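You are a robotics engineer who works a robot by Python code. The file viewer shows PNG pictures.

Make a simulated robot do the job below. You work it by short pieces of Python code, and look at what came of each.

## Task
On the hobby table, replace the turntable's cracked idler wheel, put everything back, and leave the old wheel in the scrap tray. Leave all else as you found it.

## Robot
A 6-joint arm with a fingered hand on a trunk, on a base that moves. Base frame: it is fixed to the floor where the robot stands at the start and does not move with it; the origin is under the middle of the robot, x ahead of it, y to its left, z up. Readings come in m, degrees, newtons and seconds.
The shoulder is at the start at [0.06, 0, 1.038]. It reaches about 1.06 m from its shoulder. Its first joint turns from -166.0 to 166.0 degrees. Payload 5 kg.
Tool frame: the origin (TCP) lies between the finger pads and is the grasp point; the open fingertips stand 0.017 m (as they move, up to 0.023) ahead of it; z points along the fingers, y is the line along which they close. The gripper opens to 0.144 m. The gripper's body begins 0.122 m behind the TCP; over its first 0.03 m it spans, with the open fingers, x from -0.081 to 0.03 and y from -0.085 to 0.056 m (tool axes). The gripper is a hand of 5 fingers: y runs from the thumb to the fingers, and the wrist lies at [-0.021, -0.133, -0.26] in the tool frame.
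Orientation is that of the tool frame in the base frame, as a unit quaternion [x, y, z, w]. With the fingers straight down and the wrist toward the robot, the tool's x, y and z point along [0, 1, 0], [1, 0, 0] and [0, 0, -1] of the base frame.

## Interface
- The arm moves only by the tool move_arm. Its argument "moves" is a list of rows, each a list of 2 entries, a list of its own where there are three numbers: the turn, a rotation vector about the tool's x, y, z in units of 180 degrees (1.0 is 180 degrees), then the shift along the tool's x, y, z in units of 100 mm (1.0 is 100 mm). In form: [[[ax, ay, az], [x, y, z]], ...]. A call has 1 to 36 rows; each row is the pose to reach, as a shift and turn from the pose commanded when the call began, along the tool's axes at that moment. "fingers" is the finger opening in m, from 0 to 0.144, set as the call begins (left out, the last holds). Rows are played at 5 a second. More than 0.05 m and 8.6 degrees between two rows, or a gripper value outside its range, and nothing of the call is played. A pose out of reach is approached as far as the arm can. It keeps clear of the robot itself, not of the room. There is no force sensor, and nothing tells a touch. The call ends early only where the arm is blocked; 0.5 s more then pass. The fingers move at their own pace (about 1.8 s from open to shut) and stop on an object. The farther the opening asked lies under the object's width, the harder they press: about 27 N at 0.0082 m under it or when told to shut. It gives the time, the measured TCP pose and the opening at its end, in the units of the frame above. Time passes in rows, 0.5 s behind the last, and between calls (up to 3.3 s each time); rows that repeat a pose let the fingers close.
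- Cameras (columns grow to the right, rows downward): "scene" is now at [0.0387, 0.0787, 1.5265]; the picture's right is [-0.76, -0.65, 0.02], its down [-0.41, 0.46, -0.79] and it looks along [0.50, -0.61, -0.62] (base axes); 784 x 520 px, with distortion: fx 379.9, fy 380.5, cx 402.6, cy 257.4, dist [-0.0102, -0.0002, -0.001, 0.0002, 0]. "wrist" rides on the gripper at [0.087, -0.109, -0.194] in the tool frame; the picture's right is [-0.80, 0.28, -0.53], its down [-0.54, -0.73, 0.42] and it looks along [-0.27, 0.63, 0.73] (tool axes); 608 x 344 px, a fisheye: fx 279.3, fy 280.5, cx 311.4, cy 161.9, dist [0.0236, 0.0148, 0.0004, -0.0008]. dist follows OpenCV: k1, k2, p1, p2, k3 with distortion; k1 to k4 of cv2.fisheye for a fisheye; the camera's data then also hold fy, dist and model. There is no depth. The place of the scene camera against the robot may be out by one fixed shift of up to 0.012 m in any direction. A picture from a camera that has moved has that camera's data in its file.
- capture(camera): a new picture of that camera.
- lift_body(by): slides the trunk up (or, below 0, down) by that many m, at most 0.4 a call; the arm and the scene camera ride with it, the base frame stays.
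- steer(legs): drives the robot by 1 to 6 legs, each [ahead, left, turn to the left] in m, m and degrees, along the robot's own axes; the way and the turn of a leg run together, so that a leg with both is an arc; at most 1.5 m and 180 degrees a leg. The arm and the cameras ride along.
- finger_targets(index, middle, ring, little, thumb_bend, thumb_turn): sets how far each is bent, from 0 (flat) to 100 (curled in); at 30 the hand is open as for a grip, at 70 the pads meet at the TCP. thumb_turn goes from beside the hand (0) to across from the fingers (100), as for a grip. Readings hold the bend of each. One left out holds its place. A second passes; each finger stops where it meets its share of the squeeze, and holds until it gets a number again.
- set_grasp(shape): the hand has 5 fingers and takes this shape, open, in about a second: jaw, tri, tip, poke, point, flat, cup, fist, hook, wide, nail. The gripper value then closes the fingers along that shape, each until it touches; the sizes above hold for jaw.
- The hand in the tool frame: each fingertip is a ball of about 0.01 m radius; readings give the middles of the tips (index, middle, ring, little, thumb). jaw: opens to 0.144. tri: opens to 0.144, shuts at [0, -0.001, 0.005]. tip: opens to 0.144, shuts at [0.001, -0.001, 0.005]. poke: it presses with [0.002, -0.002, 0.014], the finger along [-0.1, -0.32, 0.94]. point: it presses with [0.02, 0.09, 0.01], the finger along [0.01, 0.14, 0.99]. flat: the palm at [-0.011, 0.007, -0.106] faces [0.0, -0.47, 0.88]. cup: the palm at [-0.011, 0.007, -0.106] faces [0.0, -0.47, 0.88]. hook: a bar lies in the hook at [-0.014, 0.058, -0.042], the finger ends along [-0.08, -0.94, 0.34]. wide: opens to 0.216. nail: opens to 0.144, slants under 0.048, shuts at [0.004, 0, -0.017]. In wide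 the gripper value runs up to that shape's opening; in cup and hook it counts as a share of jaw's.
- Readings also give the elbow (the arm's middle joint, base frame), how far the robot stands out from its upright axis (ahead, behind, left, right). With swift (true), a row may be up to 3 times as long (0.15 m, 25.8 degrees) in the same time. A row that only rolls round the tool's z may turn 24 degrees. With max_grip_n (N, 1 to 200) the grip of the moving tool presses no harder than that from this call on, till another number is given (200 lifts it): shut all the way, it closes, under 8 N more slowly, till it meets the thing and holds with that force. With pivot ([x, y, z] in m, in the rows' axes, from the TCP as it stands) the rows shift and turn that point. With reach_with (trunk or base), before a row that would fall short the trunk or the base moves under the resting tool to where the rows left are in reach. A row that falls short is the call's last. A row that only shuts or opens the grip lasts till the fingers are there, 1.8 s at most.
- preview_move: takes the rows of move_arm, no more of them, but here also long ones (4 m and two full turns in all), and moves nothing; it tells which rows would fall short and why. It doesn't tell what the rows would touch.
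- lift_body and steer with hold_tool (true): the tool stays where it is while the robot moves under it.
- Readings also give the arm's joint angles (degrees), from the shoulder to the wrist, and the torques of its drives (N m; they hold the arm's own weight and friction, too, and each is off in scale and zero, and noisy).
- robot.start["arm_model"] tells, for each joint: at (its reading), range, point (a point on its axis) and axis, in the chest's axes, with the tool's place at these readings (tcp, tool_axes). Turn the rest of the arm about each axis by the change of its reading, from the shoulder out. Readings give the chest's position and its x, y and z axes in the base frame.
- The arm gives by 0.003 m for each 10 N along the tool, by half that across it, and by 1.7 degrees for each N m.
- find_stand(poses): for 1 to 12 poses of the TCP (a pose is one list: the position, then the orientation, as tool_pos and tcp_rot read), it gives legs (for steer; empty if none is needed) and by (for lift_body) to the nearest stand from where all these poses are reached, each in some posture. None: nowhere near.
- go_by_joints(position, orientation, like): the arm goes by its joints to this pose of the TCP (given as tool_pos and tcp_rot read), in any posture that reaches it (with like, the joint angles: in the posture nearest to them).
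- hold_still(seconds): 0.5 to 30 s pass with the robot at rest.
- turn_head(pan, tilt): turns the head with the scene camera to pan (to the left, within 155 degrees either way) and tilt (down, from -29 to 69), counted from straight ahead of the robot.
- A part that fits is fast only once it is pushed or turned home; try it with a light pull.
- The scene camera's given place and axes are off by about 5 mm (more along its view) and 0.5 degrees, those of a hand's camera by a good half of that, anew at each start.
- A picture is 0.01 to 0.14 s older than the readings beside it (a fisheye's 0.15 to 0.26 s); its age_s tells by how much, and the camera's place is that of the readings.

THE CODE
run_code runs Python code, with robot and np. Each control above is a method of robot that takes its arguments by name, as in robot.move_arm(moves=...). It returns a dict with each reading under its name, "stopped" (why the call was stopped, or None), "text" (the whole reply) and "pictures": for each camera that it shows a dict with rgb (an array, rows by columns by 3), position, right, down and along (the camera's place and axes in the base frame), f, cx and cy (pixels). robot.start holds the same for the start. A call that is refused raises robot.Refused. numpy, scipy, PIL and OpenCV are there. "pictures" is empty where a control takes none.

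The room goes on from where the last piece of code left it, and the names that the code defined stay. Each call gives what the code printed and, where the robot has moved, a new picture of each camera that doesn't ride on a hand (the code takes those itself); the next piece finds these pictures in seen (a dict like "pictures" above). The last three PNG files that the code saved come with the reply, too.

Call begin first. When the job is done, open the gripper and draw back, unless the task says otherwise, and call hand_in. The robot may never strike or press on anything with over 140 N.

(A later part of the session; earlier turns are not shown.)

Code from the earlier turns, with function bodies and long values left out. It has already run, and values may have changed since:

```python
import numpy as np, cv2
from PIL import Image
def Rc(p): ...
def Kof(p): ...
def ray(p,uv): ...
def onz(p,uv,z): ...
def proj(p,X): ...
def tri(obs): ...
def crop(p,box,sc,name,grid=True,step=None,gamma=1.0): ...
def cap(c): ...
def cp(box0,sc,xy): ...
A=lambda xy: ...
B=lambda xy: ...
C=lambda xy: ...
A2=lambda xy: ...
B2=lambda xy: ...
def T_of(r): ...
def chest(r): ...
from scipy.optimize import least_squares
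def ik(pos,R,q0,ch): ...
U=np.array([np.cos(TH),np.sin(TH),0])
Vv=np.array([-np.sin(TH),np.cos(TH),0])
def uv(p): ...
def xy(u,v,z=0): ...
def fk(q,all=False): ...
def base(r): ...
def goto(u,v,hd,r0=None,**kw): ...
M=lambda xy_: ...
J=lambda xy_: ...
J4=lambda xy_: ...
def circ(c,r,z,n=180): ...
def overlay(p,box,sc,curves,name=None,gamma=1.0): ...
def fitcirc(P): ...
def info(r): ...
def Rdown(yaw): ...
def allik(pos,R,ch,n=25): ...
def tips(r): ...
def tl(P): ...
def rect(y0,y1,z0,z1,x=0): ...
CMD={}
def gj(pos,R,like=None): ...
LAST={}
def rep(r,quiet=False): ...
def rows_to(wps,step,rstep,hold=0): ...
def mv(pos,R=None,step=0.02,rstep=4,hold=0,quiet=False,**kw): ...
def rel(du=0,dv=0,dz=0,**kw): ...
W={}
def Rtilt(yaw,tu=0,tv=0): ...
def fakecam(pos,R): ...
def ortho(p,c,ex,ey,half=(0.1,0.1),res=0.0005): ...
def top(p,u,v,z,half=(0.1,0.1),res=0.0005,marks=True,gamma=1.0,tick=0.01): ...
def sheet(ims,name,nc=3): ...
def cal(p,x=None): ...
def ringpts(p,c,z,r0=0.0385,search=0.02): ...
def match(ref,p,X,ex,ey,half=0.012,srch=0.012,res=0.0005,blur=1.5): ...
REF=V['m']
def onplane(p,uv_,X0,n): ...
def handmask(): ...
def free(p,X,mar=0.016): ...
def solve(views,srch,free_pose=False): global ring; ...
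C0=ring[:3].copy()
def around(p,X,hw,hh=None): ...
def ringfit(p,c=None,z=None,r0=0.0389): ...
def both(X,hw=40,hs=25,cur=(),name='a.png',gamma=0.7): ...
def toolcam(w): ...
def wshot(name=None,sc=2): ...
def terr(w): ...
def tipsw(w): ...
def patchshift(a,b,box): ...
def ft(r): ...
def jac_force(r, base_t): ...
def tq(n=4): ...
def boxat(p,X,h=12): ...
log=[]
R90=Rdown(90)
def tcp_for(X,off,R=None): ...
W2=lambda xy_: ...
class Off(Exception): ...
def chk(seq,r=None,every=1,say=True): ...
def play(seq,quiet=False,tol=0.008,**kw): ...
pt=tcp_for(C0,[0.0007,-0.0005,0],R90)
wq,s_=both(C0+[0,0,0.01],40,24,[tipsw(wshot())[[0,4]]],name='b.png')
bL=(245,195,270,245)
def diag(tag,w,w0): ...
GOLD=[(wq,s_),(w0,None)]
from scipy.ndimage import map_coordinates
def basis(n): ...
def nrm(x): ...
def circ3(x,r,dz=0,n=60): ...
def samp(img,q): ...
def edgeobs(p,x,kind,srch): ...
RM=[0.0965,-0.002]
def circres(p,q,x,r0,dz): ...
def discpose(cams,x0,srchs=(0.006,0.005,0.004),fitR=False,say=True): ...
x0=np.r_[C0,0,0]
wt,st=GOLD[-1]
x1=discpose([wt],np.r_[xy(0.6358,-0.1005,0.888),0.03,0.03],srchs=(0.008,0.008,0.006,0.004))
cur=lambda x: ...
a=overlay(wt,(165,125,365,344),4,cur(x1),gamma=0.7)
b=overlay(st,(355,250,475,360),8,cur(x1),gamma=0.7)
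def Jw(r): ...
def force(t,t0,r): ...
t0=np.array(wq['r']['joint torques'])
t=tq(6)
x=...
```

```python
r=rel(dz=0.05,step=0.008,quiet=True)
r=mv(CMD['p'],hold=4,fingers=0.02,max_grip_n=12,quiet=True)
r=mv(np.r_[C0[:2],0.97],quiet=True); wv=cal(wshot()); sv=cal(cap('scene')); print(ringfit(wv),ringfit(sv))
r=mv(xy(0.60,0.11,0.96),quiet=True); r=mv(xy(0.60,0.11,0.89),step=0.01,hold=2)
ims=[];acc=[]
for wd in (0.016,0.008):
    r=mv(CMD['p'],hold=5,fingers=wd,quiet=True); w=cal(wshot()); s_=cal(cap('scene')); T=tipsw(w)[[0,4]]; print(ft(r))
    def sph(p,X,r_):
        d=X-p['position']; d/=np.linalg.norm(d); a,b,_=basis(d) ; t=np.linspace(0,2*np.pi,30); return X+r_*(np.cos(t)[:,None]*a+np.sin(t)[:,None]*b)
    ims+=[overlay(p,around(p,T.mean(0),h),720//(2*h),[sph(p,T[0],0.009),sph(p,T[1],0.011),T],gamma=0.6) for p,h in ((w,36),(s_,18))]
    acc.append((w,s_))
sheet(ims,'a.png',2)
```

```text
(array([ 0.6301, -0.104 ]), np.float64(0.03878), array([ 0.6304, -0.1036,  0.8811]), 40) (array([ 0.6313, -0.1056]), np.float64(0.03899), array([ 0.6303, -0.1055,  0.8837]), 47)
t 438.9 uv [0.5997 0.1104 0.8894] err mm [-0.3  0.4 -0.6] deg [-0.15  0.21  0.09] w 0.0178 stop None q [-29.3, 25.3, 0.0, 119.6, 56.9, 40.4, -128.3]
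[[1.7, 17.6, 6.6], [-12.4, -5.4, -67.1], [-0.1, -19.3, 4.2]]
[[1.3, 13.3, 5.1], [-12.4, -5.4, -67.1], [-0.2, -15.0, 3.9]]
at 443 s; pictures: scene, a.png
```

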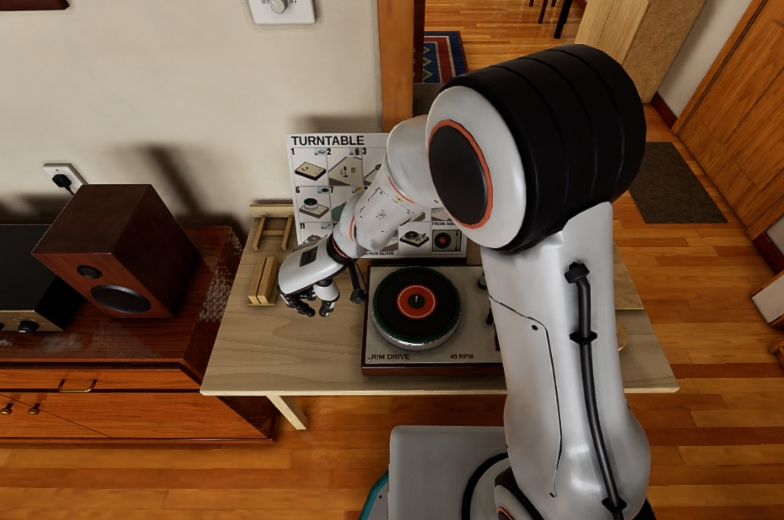

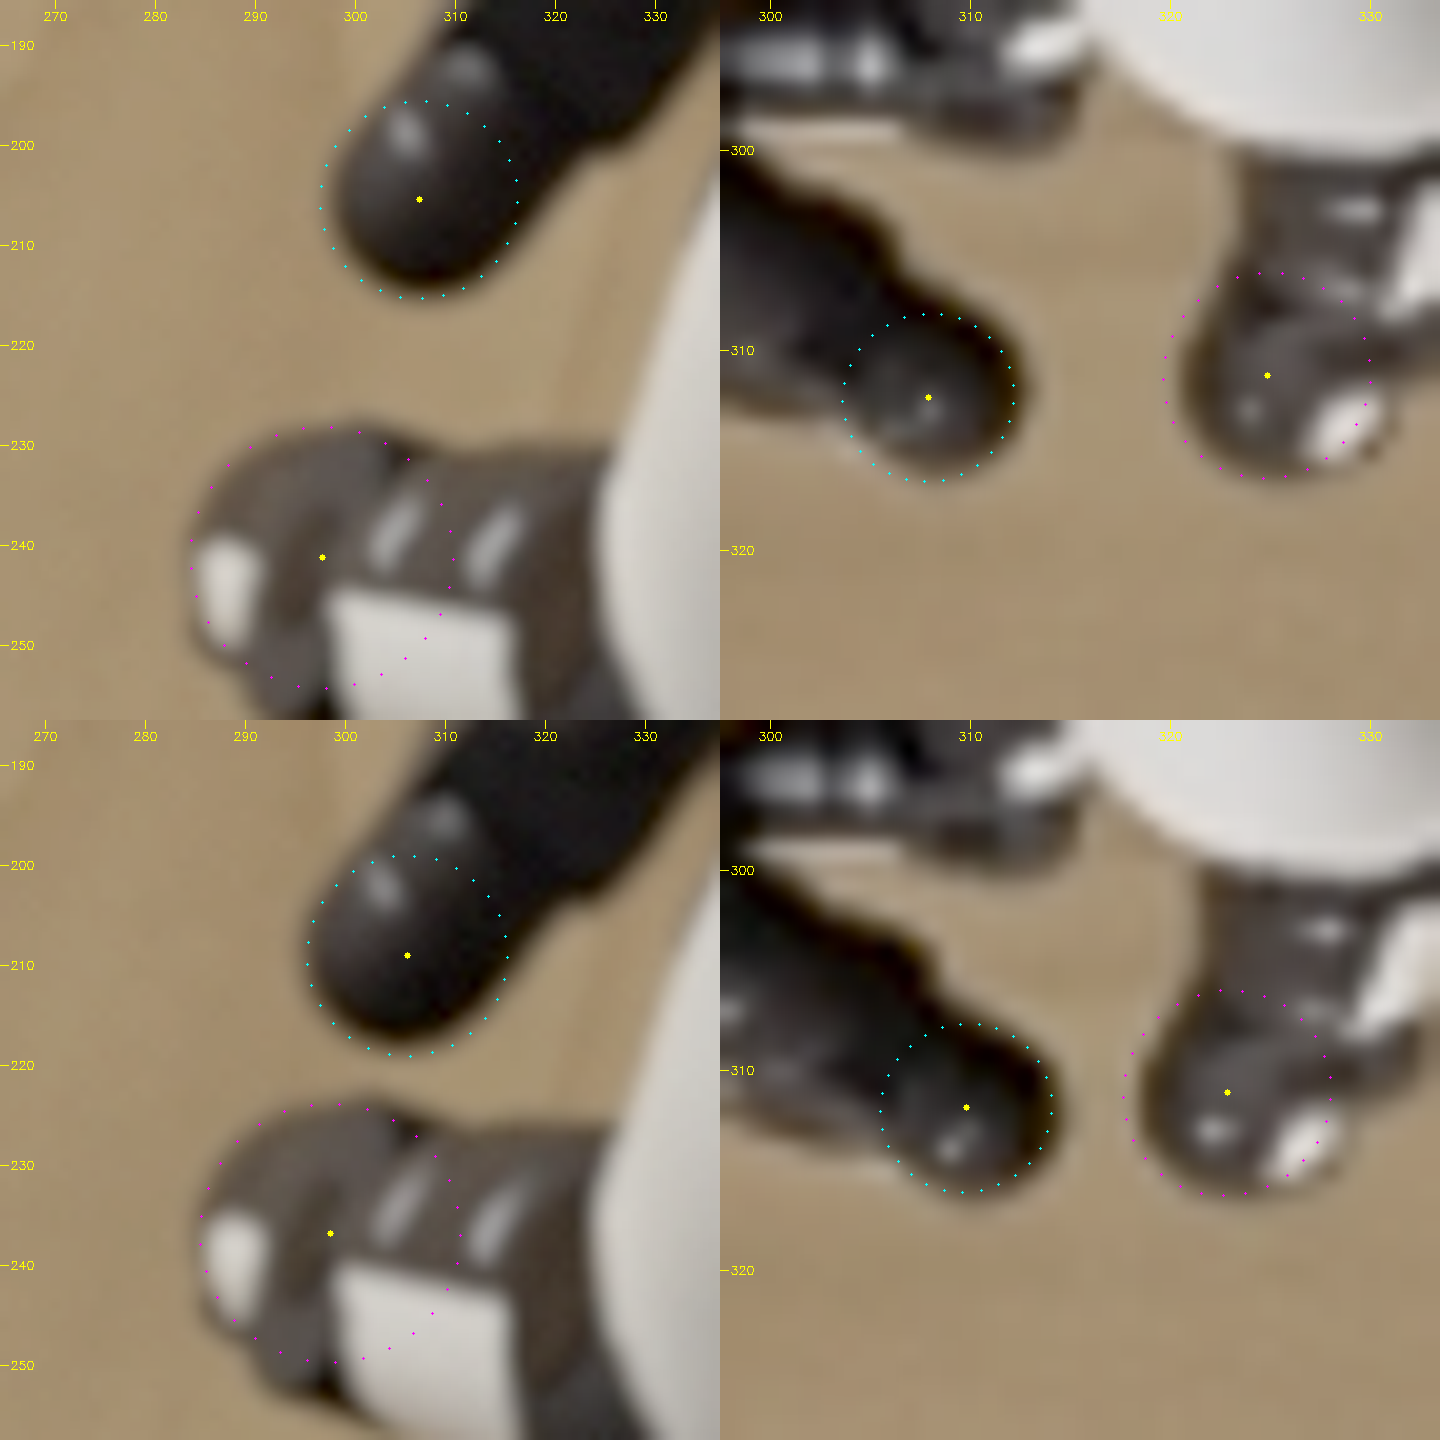

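```python
def intool(w,X): return w['tool'][1].inv().apply(np.array(X)-w['tool'][0])
def ring3(w,c=None):
    c=C0 if c is None else c
    q=ringpts(w,c,c[2]); s_=least_squares(lambda x:np.linalg.norm(onz(w,q,x[2])[:,:2]-x[:2],axis=1)-0.0389,np.array(c),x_scale=0.001); return s_.x
def ringxy(w,c=None):
    c=C0 if c is None else c
    q=ringpts(w,c,c[2]); cc,rr=fitcirc(onz(w,q,c[2])); return np.r_[cc,c[2]]
print('first try, spindle in tool',intool(wq,ringxy(wq))*1000,intool(wq,ring3(wq))*1000)
r=mv(xy(0.60,0.11,0.96),step=0.015,quiet=True,fingers=0.016); r=mv(np.r_[pt[:2],0.95],quiet=True)
r=mv(np.r_[pt[:2],0.906],step=0.006,hold=2,quiet=True); t0=tq(4)
def centre(get,want,n=3,tolr=0.0005):
    for i in range(n):
        w=cal(wshot()); d=intool(w,get(w)); e=d[:2]-np.array(want); print('in tool',d*1000)
        if np.linalg.norm(e)<tolr: break
        mv(CMD['p']+CMD['R'].apply([e[0],e[1],0]),hold=1,quiet=True)
    return w
w=centre(ringxy,[0.0008,-0.0005])
r=mv(np.r_[CMD['p'][:2],0.8995],step=0.002,hold=1,quiet=True); w=centre(ringxy,[0.0008,-0.0005],n=2,tolr=0.0008); wq=cal(wshot()); print(intool(wq,ring3(wq))*1000,uv(CMD['p']))
def diag(tag,w,w0):
    r=w['r']; log.append(w)
    print(tag,round(w['tool'][0][2],4),r['width'],ft(r)[0],ft(r)[2],'F',force(r['joint torques'],t0,r).round(1),'label',patchshift(w0,w,bL),'ring',uv(ring3(w)))
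r=mv(CMD['p'],hold=6,fingers=0.0,max_grip_n=12,quiet=True); w0=cal(wshot()); diag('closed',w0,wq)
r=mv(np.r_[CMD['p'][:2],0.906],step=0.001,hold=3,quiet=True); w=cal(wshot()); diag('up',w,w0)
LAST['r']=robot.hold_still(seconds=10); w=cal(wshot()); diag('10s',w,w0)
for g in (10,8.5,7,6,5):
    r=mv(CMD['p'],hold=10,max_grip_n=g,quiet=True); w=cal(wshot()); diag(g,w,w0)
    if abs(patchshift(w0,w,bL)[0])>0.7: break
```

```text
first try, spindle in tool [ 1.0066 -1.2807 16.5741] [ 0.5663 -0.7214 17.6582]
in tool [ 2.11   -0.6804 23.2273]
in tool [ 1.6149 -0.1191 24.4052]
in tool [ 0.143  -0.163  23.8748]
in tool [-0.3741 -0.6095 17.8995]
in tool [ 1.5489 -1.3075 16.2272]
[ 0.106  -0.1325 17.6468] [ 0.6308 -0.105   0.8995]
closed 0.899 0.0035 [1.5, 10.7, 5.3] [-0.3, -12.2, 3.9] F [-1.   1.1 -1.9] label [ 0.87 -0.41] ring [ 0.6308 -0.1047  0.8826]
up 0.9023 0.0036 [2.3, 10.0, 6.1] [-0.3, -12.2, 3.9] F [-0.   0.9 -8.2] label [0.05 0.36] ring [ 0.6316 -0.1043  0.8849]
10s 0.9076 0.0 [2.1, 5.8, 5.3] [0.8, -10.0, 3.9] F [-6.9  1.1  2.6] label [0.94 4.39] ring [ 0.6333 -0.105   0.8832]
10 0.9076 0.0 [2.1, 5.8, 5.3] [0.8, -10.0, 3.9] F [-6.9  1.5  2.1] label [0.94 4.42] ring [ 0.6333 -0.105   0.8832]
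at 472 s; pictures: scene
```

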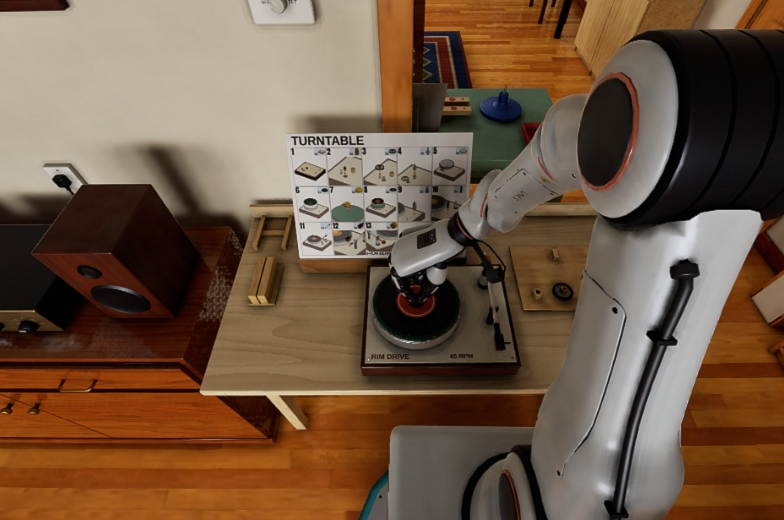

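```python
r=rel(-0.003,0,0.003,step=0.001,quiet=True)
r=mv(CMD['p'],hold=4,fingers=0.02,quiet=True)
r=mv(np.r_[C0[:2],0.935],step=0.008,quiet=True); w=cal(wshot()); discpose([w],x0)
r=robot.set_grasp(shape='nail')
pn=tcp_for(C0,[0.0035,-0.0003,0],R90)
r=mv(np.r_[pn[:2],0.91],step=0.008,fingers=0.017,hold=3,quiet=True); print(ft(r))
r=mv(np.r_[pn[:2],0.883],step=0.005,hold=2,quiet=True); t0=tq(4)
w=centre(ringxy,[0.0036,-0.0003],n=2,tolr=0.0008)
r=mv(np.r_[CMD['p'][:2],0.877],step=0.002,hold=1,quiet=True); print(ft(r),force(r['joint torques'],t0,r))
wq,s_=both(C0+[0,0,0.01],40,24,[tipsw(wshot())[[0,4]]],name='b.png',gamma=0.6); print(intool(wq,ring3(wq))*1000)
```

```text
disc [ 0.631  -0.1029  0.8784] lean deg (u,v) [-0.43 -0.59] [(74, 68)] med 0.41 []
[[4.6, 20.3, -15.0], [-11.4, -5.3, -68.4], [3.6, -26.1, -16.8]]
in tool [ 4.8863 -0.0203  0.0684]
in tool [ 4.1013 -1.1225 -0.9404]
[[3.8, 19.3, -15.0], [-12.2, -5.9, -66.6], [3.8, -19.6, -18.2]] [-0.2445 -0.2661  0.312 ]
[ 2.5535  1.0775 -4.4116]
at 485 s; pictures: scene, b.png
```

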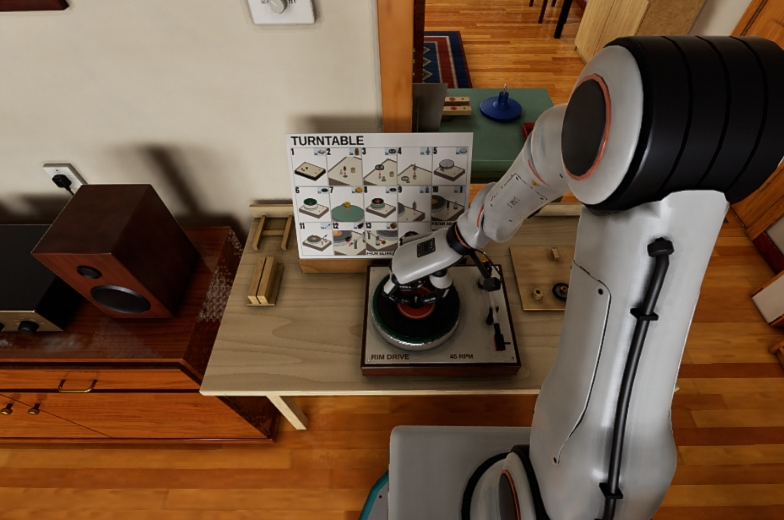

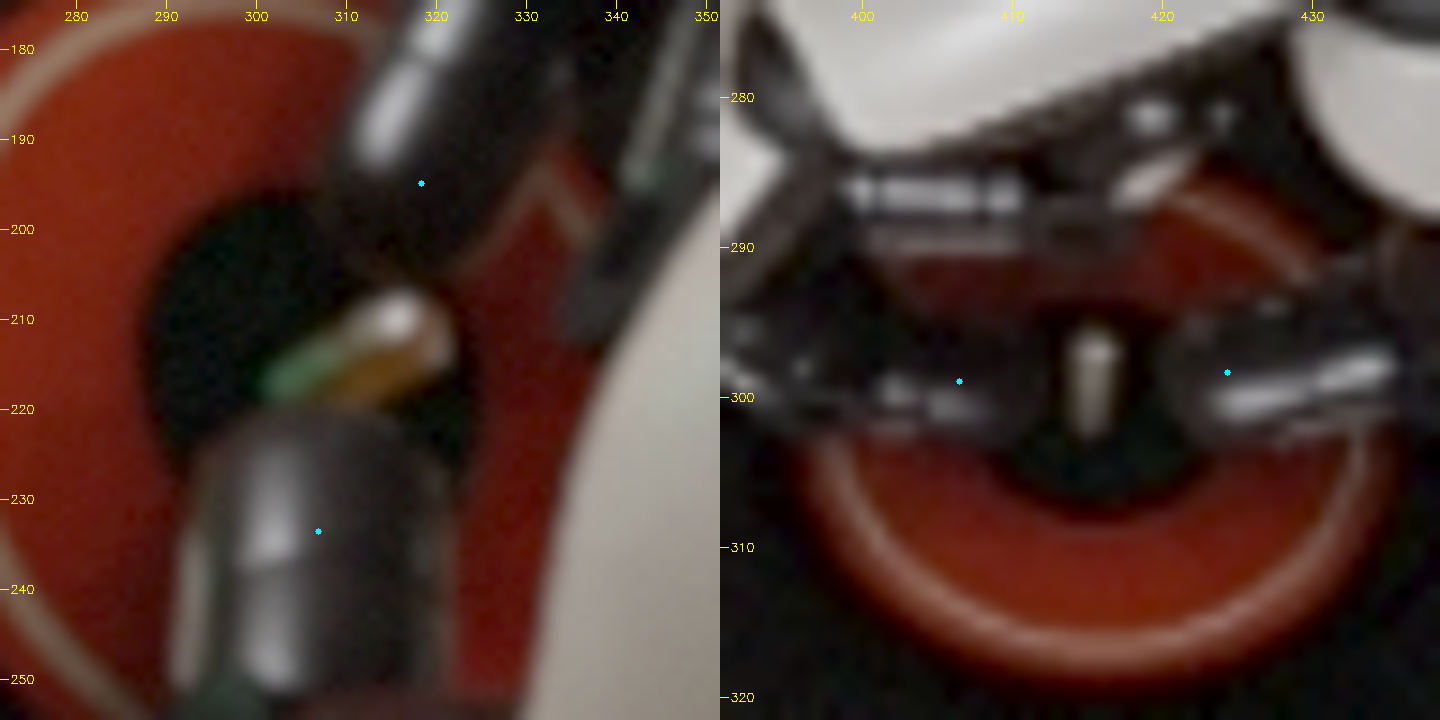

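```python
bL=(252,185,280,235)
r=mv(CMD['p'],hold=6,fingers=0.0,max_grip_n=15,quiet=True); w0=cal(wshot()); diag('closed',w0,wq)
r=mv(np.r_[CMD['p'][:2],0.8835],step=0.001,hold=2,quiet=True); w=cal(wshot()); diag('up',w,w0)
for i in range(6):
    LAST['r']=robot.hold_still(seconds=3); w=cal(wshot()); diag(i,w,w0)
    if np.abs(patchshift(w0,w,bL)).max()>2: break
sheet([overlay(p,(275,180,345,250),10,[tipsw(p)[[0,4]]],gamma=0.5) for p in (w0,w)],'a.png',2)
```

```text
closed 0.8764 0.0007 [5.1, 10.4, -15.4] [2.6, -12.3, -18.1] F [-0.2  3.4 -0.6] label [0.64 1.45] ring [ 0.6314 -0.1053  0.8829]
up 0.8804 0.0 [5.1, 10.4, -15.4] [2.6, -12.3, -18.1] F [ 0.5  1.3 -8. ] label [-0.72  0.64] ring [ 0.6303 -0.1067  0.8865]
0 0.8806 0.0 [5.1, 10.4, -15.4] [3.3, -11.9, -16.6] F [ 0.4  1.6 -6.5] label [-0.92  0.97] ring [ 0.6299 -0.1077  0.8879]
1 0.8806 0.0 [5.1, 10.4, -15.4] [3.3, -11.9, -16.6] F [ 0.4  1.9 -7.2] label [-0.94  1.02] ring [ 0.63   -0.1074  0.8874]
2 0.8806 0.0 [5.1, 10.4, -15.4] [3.3, -11.9, -16.6] F [ 0.5  2.1 -7.9] label [-0.94  1.01] ring [ 0.6303 -0.1068  0.8863]
3 0.8806 0.0 [5.1, 10.4, -15.4] [3.3, -11.9, -16.6] F [ 0.4  1.8 -7.2] label [-0.93  1.01] ring [ 0.6301 -0.1072  0.8871]
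4 0.8806 0.0 [5.1, 10.4, -15.4] [3.3, -11.9, -16.6] F [ 0.5  1.8 -7.2] label [-0.94  1.03] ring [ 0.6303 -0.1069  0.8863]
5 0.8806 0.0 [5.1, 10.4, -15.4] [3.3, -11.9, -16.6] F [ 0.5  2.2 -7.4] label [-0.93  1.  ] ring [ 0.6303 -0.1069  0.8864]
at 508 s; pictures: scene, a.png
```

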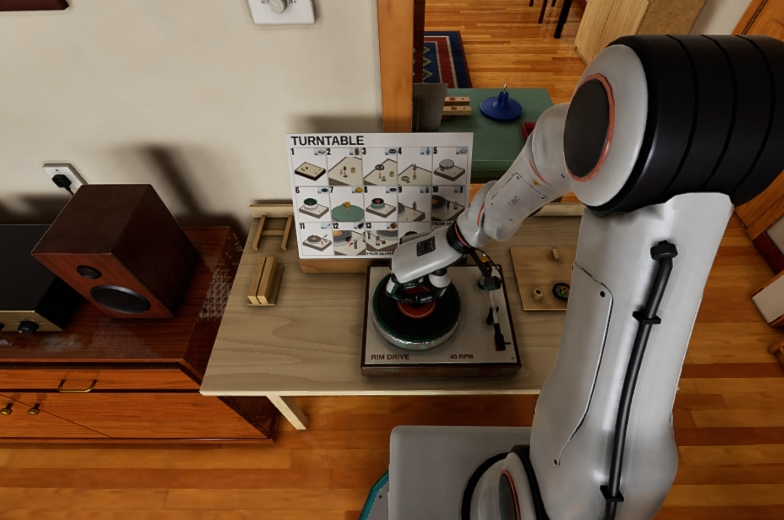

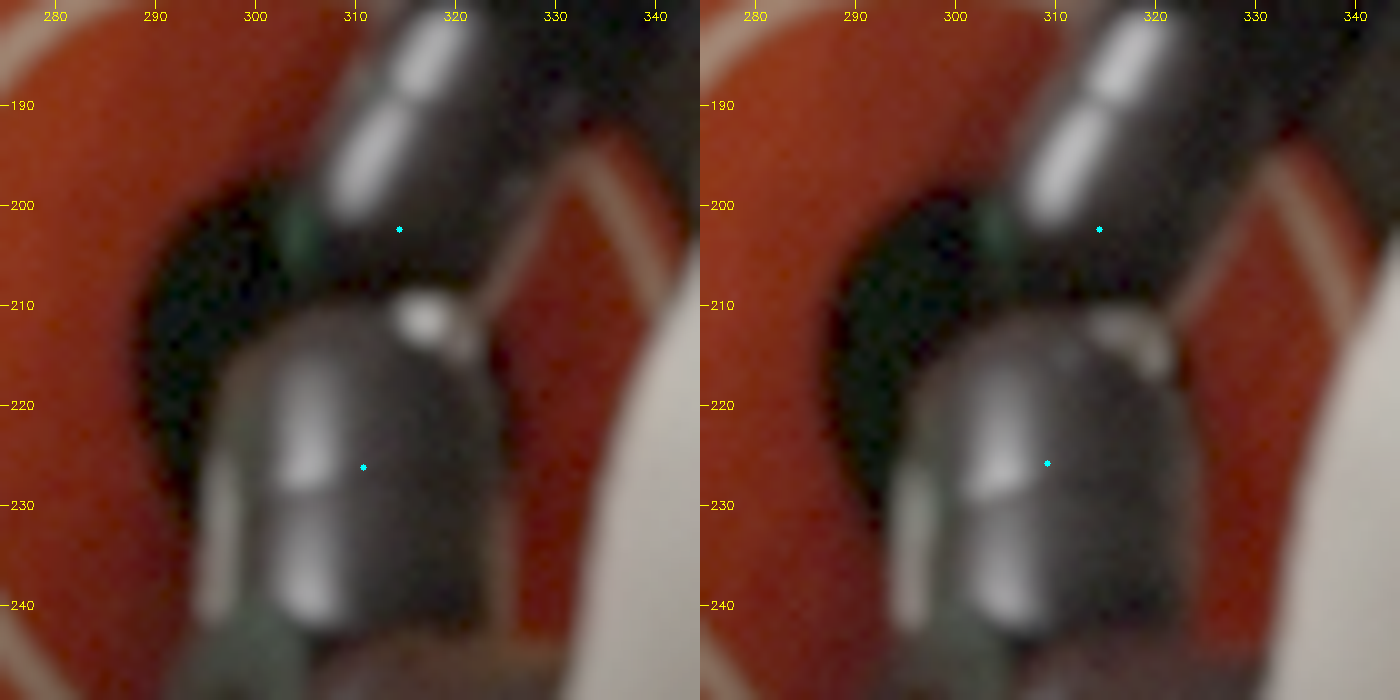

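```python
r=mv(np.r_[CMD['p'][:2],0.8855],step=0.001,hold=2,quiet=True); w1=cal(wshot()); diag('up',w1,w0)
for g in (17,19,21,24,27):
    r=mv(CMD['p'],hold=12,max_grip_n=g,quiet=True); w=cal(wshot()); diag(g,w,w1)
    if np.abs(patchshift(w1,w,bL)).max()>1.0: break
sheet([overlay(p,(275,180,345,250),10,[tipsw(p)[[0,4]]],gamma=0.5) for p in (w1,w)],'a.png',2)
```

```text
up 0.8824 0.0 [5.1, 10.4, -15.4] [2.4, -13.0, -17.0] F [ 0.3  1.5 -7.5] label [-1.17  1.33] ring [ 0.6306 -0.1058  0.8883]
17 0.8827 0.0 [4.8, 9.4, -14.2] [2.9, -11.4, -17.0] F [ 0.3  2.8 -7.8] label [-0.12 -0.15] ring [ 0.6312 -0.1043  0.8858]
19 0.8872 0.0 [6.6, 2.5, -17.2] [1.3, -9.2, -18.1] F [-8.3 -4.7  5.5] label [2.27 0.64] ring [ 0.6367 -0.0986  0.8731]
at 514 s; pictures: scene, a.png
```

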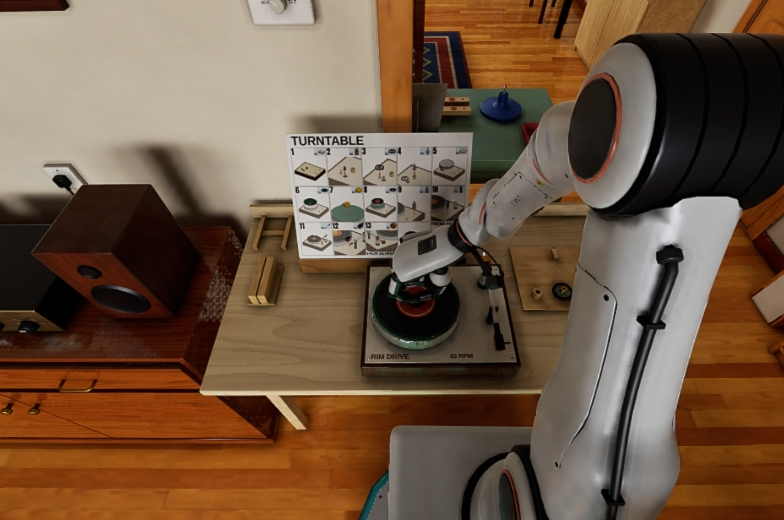

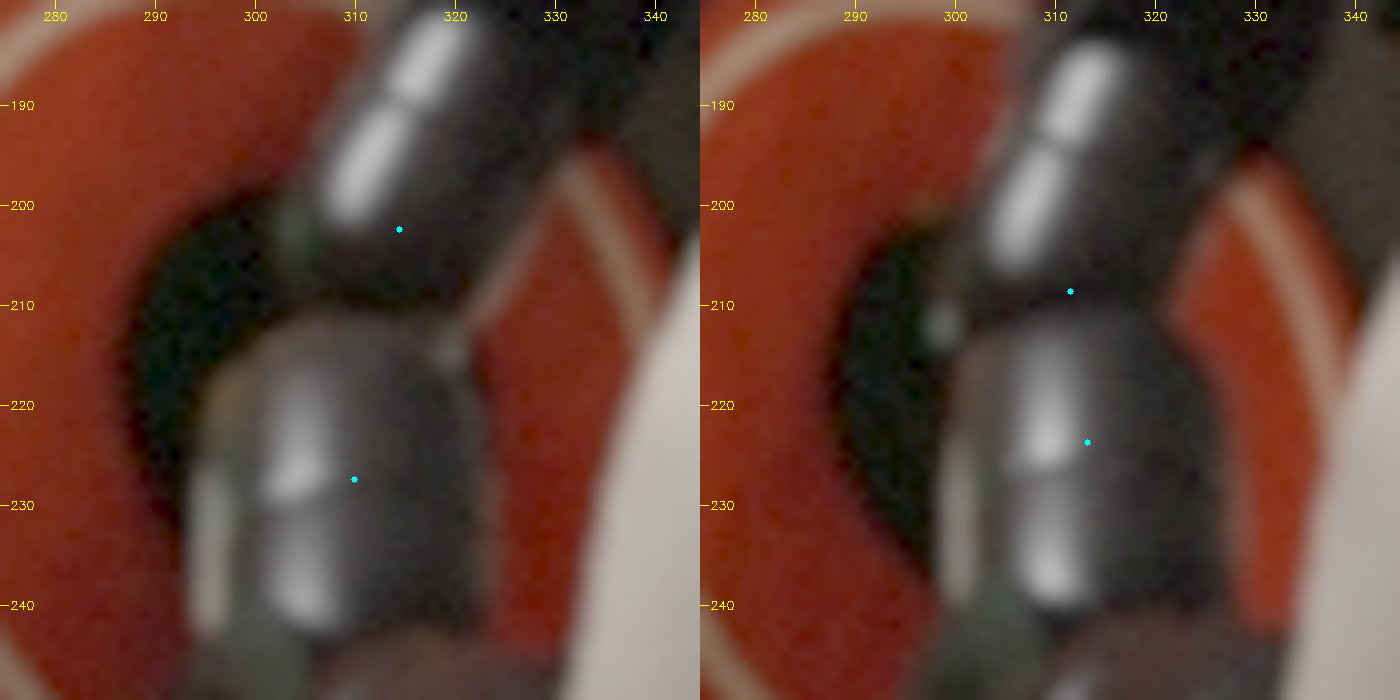

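```python
r=rel(-0.006,-0.003,0.002,step=0.001,quiet=True); print(force(r['joint torques'],t0,r))
r=mv(CMD['p'],hold=4,fingers=0.02,quiet=True)
r=mv(np.r_[C0[:2],0.96],step=0.008,quiet=True); w=cal(wshot()); sv=cal(cap('scene')); discpose([w,sv],x0); print(ringfit(w),ringfit(sv))
r=mv(xy(0.60,0.11,0.96),quiet=True); r=mv(xy(0.60,0.11,0.89),step=0.01,hold=1,quiet=True)
r=robot.set_grasp(shape='tip')
r=mv(CMD['p'],hold=6,fingers=0.003,quiet=True,max_grip_n=27); print(ft(r),r['bend'])
def fing(**kw):
    r=robot.finger_targets(**kw); LAST['r']=r; print(kw,ft(r),r['bend'],r['width'],r['stopped']); return r
r=fing(thumb_bend=60)
r=fing(middle=55); r=fing(middle=55)
r=fing(middle=69); r=fing(middle=69)
w=cal(wshot()); s_=cal(cap('scene')); T=tipsw(w)[[0,1,4]]
sheet([overlay(p,around(p,T.mean(0),h),720//(2*h),[T],gamma=0.6) for p,h in ((w,45),(s_,24))],'a.png',2)
```

```text
[-0.1499 -0.9441  1.4531]
disc [ 0.631  -0.1052  0.8822] lean deg (u,v) [-0.47  0.59] [(67, 73), (90, 53)] med 0.3 []
(array([ 0.6309, -0.1052]), np.float64(0.03886), array([ 0.6309, -0.1051,  0.8818]), 36) (array([ 0.6316, -0.1053]), np.float64(0.03895), array([ 0.631 , -0.1053,  0.883 ]), 46)
[[1.6, 11.1, 6.1], [-12.0, -5.3, -66.6], [-0.1, -12.9, 3.7]] [68.0, 93.0, 95.0, 96.0, 69.0, 100.0]
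{'thumb_bend': 60} [[1.6, 11.1, 6.1], [-12.0, -5.3, -66.6], [-2.2, -28.8, 4.0]] [68.0, 93.0, 95.0, 96.0, 61.0, 100.0] 0.0265 None
{'middle': 55} [[3.0, 10.9, 5.8], [-14.6, 5.3, -41.1], [-2.2, -28.8, 4.0]] [69.0, 81.0, 95.0, 96.0, 61.0, 100.0] 0.0249 None
{'middle': 55} [[1.6, 12.2, 7.1], [-14.7, 18.1, -17.6], [-2.2, -28.8, 4.0]] [68.0, 73.0, 95.0, 96.0, 61.0, 100.0] 0.0259 None
{'middle': 69} [[1.6, 9.7, 6.5], [-15.9, 1.6, -9.5], [-2.2, -28.8, 4.0]] [69.0, 74.0, 95.0, 96.0, 60.0, 100.0] 0.0239 None
{'middle': 69} [[1.9, 12.2, 6.7], [-15.3, 10.6, 5.3], [-2.2, -28.8, 4.0]] [68.0, 70.0, 95.0, 96.0, 60.0, 100.0] 0.0262 None
at 537 s; pictures: scene, a.png
```

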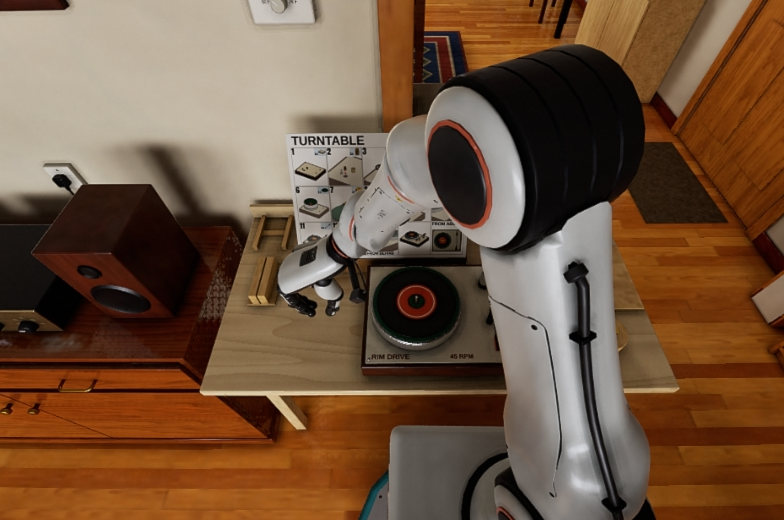

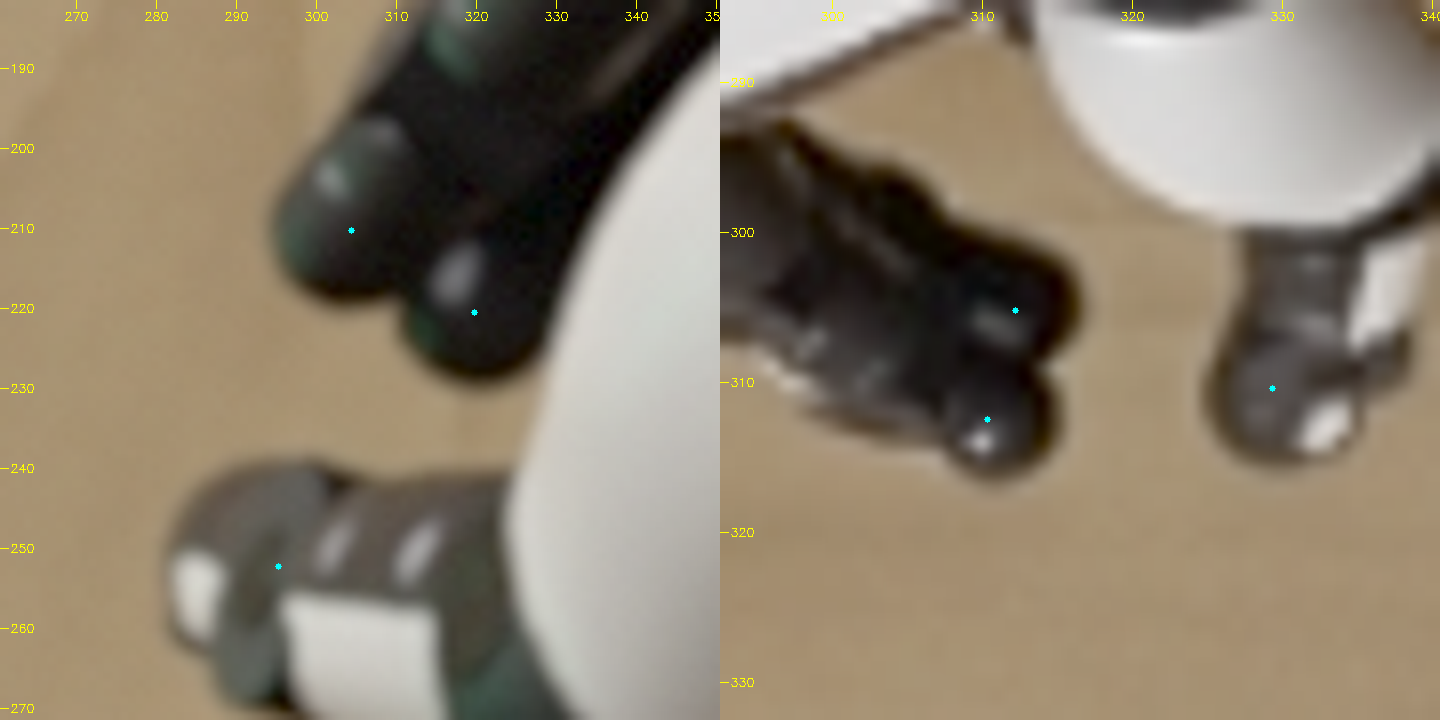

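```python
r=fing(thumb_bend=70); r=fing(thumb_bend=85); r=fing(thumb_bend=85)
r=fing(thumb_bend=63); r=fing(thumb_bend=63)
```

```text
{'thumb_bend': 70} [[1.9, 12.2, 6.7], [-16.3, 11.9, 5.2], [-0.5, -11.3, 5.1]] [68.0, 69.0, 95.0, 96.0, 70.0, 100.0] 0.0087 None
{'thumb_bend': 85} [[0.7, 22.0, 8.2], [-16.1, 12.8, 5.9], [4.2, 10.3, -5.5]] [61.0, 68.0, 95.0, 96.0, 77.0, 100.0] 0.0028 None
{'thumb_bend': 85} [[0.7, 22.0, 8.2], [-16.1, 12.8, 5.9], [4.2, 10.3, -5.5]] [61.0, 68.0, 95.0, 96.0, 77.0, 100.0] 0.0028 None
{'thumb_bend': 63} [[2.0, 12.1, 5.6], [-16.1, 12.3, 4.8], [-0.5, -24.5, 4.4]] [67.0, 69.0, 95.0, 96.0, 63.0, 100.0] 0.0215 None
{'thumb_bend': 63} [[2.0, 12.1, 5.6], [-16.1, 12.3, 4.8], [-0.5, -24.5, 4.4]] [67.0, 69.0, 95.0, 96.0, 63.0, 100.0] 0.0215 None
at 542 s; pictures: scene
```

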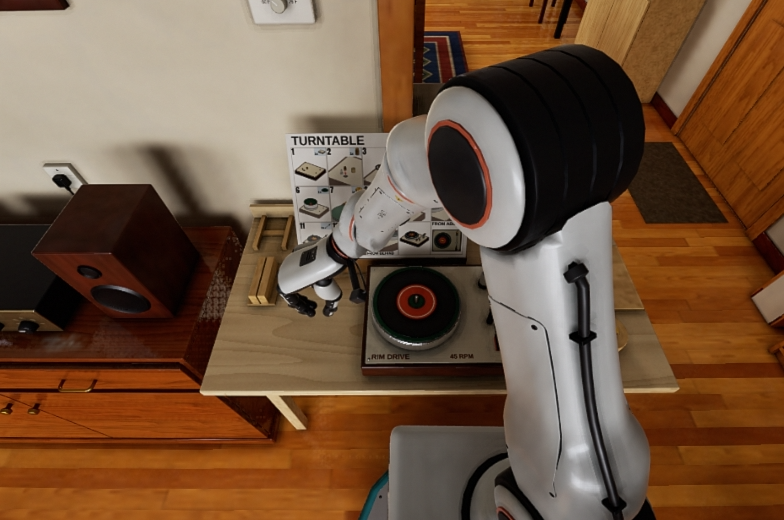

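```python
r=mv(xy(0.60,0.11,0.96),step=0.015,quiet=True)
GV=np.array([-0.007,0.0005,0]); pg=tcp_for(C0,GV,R90)
r=mv(np.r_[pg[:2],0.95],quiet=True); r=mv(np.r_[pg[:2],0.92],step=0.006,hold=2,quiet=True)
w=centre(ringxy,GV[:2],n=2,tolr=0.0008)
r=mv(np.r_[CMD['p'][:2],0.904],step=0.003,hold=1,quiet=True); t0=tq(4); print(ft(r))
r=mv(np.r_[CMD['p'][:2],0.8995],step=0.002,hold=1,quiet=True); print(ft(r),force(r['joint torques'],t0,r))
wq,s_=both(C0+[0,0,0.01],40,24,[tipsw(wshot())[[0,1,4]]],name='b.png',gamma=0.6); print(intool(wq,ring3(wq))*1000,intool(wq,ringxy(wq))*1000)
bL=(250,198,278,248)
def diag(tag,w,w0):
    r=w['r']; log.append(w)
    print(tag,uv(w['tool'][0]),ft(r),'F',force(r['joint torques'],t0,r).round(1),'label',patchshift(w0,w,bL),'ring',uv(ring3(w)))
ims=[]
for tb in (68,70,71.5):
    r=robot.finger_targets(thumb_bend=tb); LAST['r']=r; w=cal(wshot()); diag(tb,w,wq); ims.append(overlay(w,(275,190,345,260),8,[tipsw(w)[[0,1,4]]],gamma=0.5))
sheet(ims,'a.png')
```

```text
in tool [-7.9528  1.1235 38.1282]
in tool [-7.8571  1.3472 38.321 ]
[[2.0, 12.1, 5.6], [-16.1, 12.3, 4.8], [-0.5, -24.5, 4.4]]
[[2.0, 12.1, 5.6], [-16.1, 12.3, 4.8], [-0.5, -24.5, 4.4]] [0.324  0.0678 0.6565]
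[-4.7053 -0.2429 17.2644] [-4.8054 -0.1185 17.5039]
68 [ 0.6268 -0.1055  0.8999] [[2.0, 12.1, 5.6], [-16.1, 12.3, 4.8], [1.5, -13.5, 4.7]] F [-0.  -1.   1.6] label [0.03 0.07] ring [ 0.6315 -0.1056  0.8825]
70 [ 0.6273 -0.1044  0.8997] [[2.0, 12.1, 5.6], [-16.1, 12.3, 4.8], [-2.5, -14.2, 4.9]] F [-0.  -0.6  2.3] label [ 0.38 -0.56] ring [ 0.6319 -0.1042  0.8829]
71.5 [ 0.6268 -0.1057  0.8996] [[2.4, 12.5, 5.6], [-16.1, 12.3, 4.8], [1.1, -7.8, 4.0]] F [-1.5 -2.9  0.9] label [ 1.83 -3.24] ring [ 0.632  -0.1033  0.883 ]
at 557 s; pictures: scene, b.png, a.png
```

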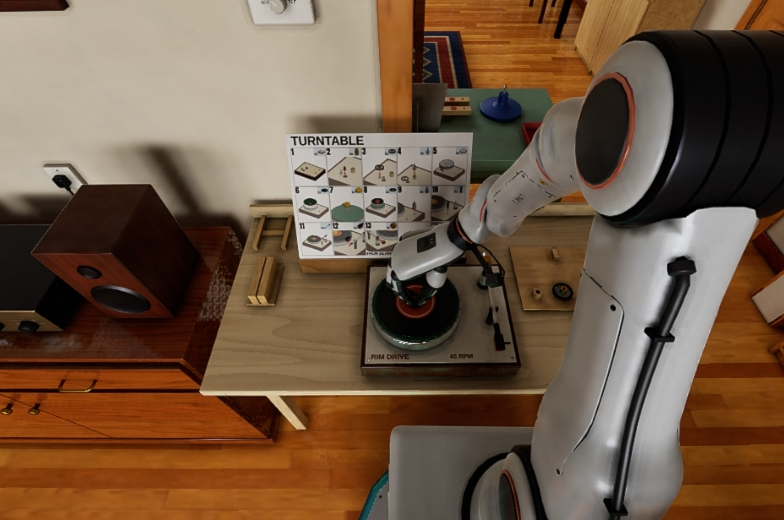

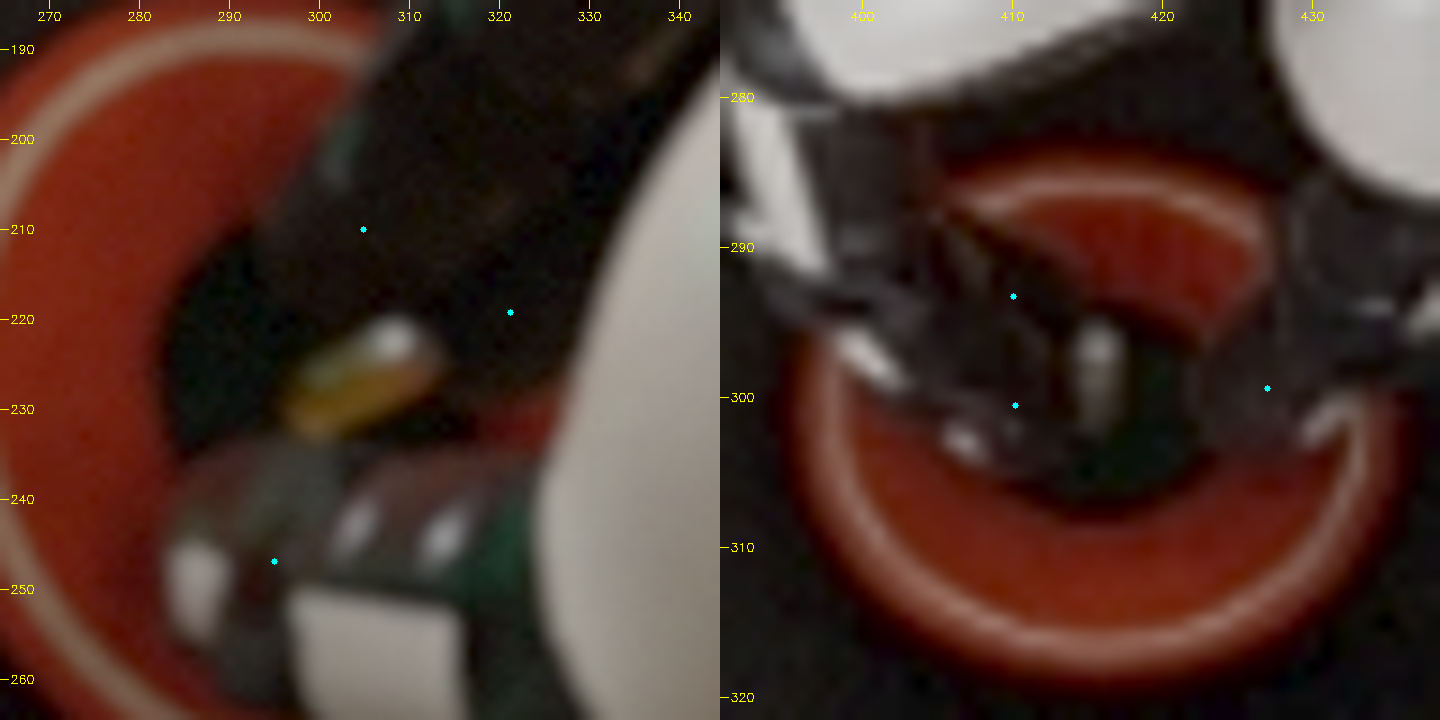

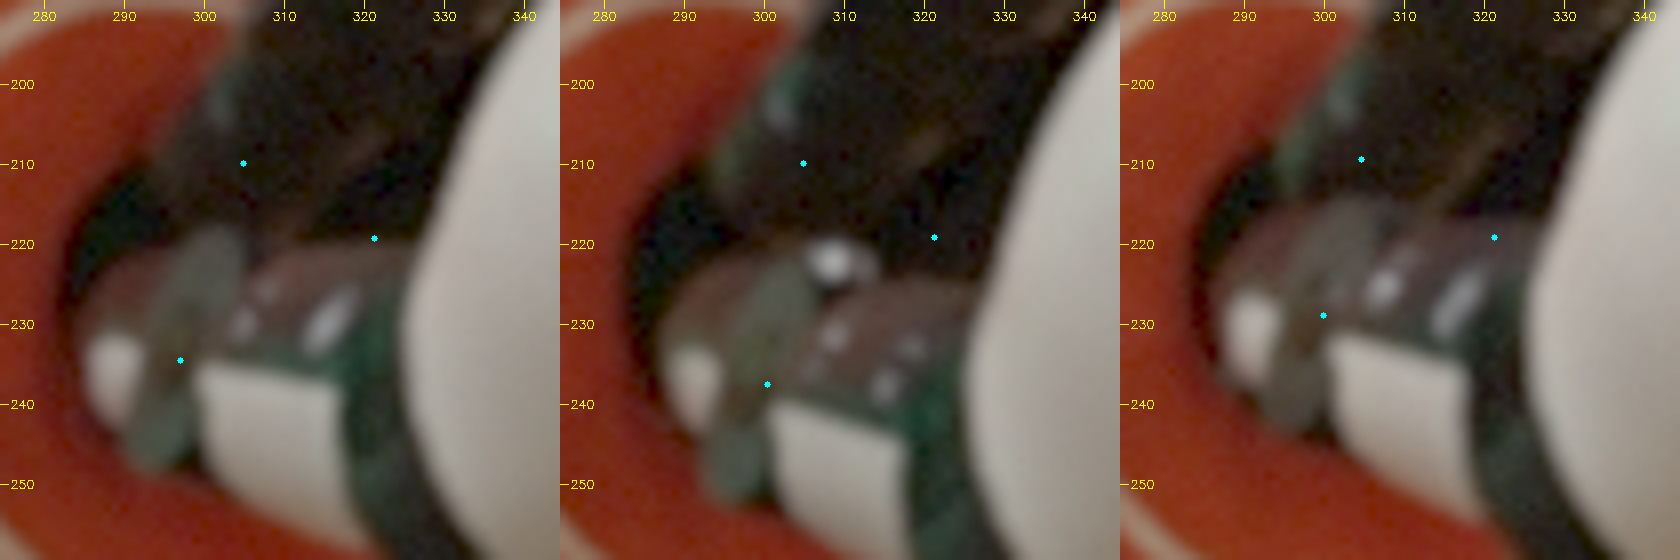

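```python
def Fm(n=3):
    t=tq(n); LAST['r']=robot.hold_still(seconds=0.5); return force(t,t0,LAST['r'])
def null(gain=0.0007):
    F=Fm(2); d=np.clip(F[:2]*gain,-0.003,0.003)
    if np.linalg.norm(F[:2])>1.0: rel(d[0],d[1],0,step=0.001,quiet=True)
    return F
ims=[]
print(null()); w=cal(wshot()); diag('n',w,wq)
for tb in (73,74.5):
    r=robot.finger_targets(thumb_bend=tb); LAST['r']=r; w=cal(wshot()); diag(tb,w,wq)
    print(null()); w=cal(wshot()); diag('n',w,wq); print(intool(w,ring3(w))*1000,r['bend'])
    ims.append(overlay(w,(275,190,345,260),8,[tipsw(w)[[0,1,4]]],gamma=0.5))
s_=cal(cap('scene')); ims.append(overlay(s_,(398,282,433,317),16,[tipsw(w)[[0,1,4]]],gamma=0.5))
sheet(ims,'a.png')
```

```text
[-1.6031 -3.8284  2.0222]
n [ 0.6259 -0.1077  0.9001] [[2.4, 12.5, 5.6], [-15.8, 11.7, 5.6], [1.3, -6.2, 4.8]] F [-1.  -2.6  1.5] label [ 2.58 -3.04] ring [ 0.632  -0.1042  0.8819]
73 [ 0.6258 -0.1079  0.9002] [[2.4, 12.5, 5.6], [-14.9, 13.4, 7.3], [2.5, -3.0, -0.7]] F [-0.9 -1.9 -0. ] label [ 3.95 -4.24] ring [ 0.6323 -0.1037  0.8835]
[-1.915  -1.9868  2.6077]
n [ 0.6247 -0.1079  0.9   ] [[0.9, 15.0, 7.1], [-16.5, 13.0, 5.7], [3.2, 3.8, -3.0]] F [-1.5  0.3  3.9] label [ 3.39 -2.33] ring [ 0.6315 -0.1044  0.8819]
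[-6.8692  3.4316 18.0574] [66.0, 68.0, 95.0, 96.0, 74.0, 100.0]
74.5 [ 0.6243 -0.1103  0.8997] [[0.8, 13.9, 6.9], [-13.9, 18.4, 6.8], [-1.3, -3.5, 1.1]] F [-1.4 -3.2 -0.2] label [ 3.28 -8.22] ring [ 0.6289 -0.1025  0.8819]
[-1.1487 -0.4297 -1.2718]
n [ 0.6241 -0.11    0.8987] [[1.6, 11.1, 6.2], [-14.9, 12.2, 7.3], [0.0, -4.5, 1.3]] F [ 1.5  1.4 -1.7] label [ 3.56 -7.02] ring [ 0.6289 -0.1033  0.8823]
[-4.8789  6.6847 16.4475] [66.0, 65.0, 95.0, 96.0, 72.0, 100.0]
at 565 s; pictures: scene, a.png
```

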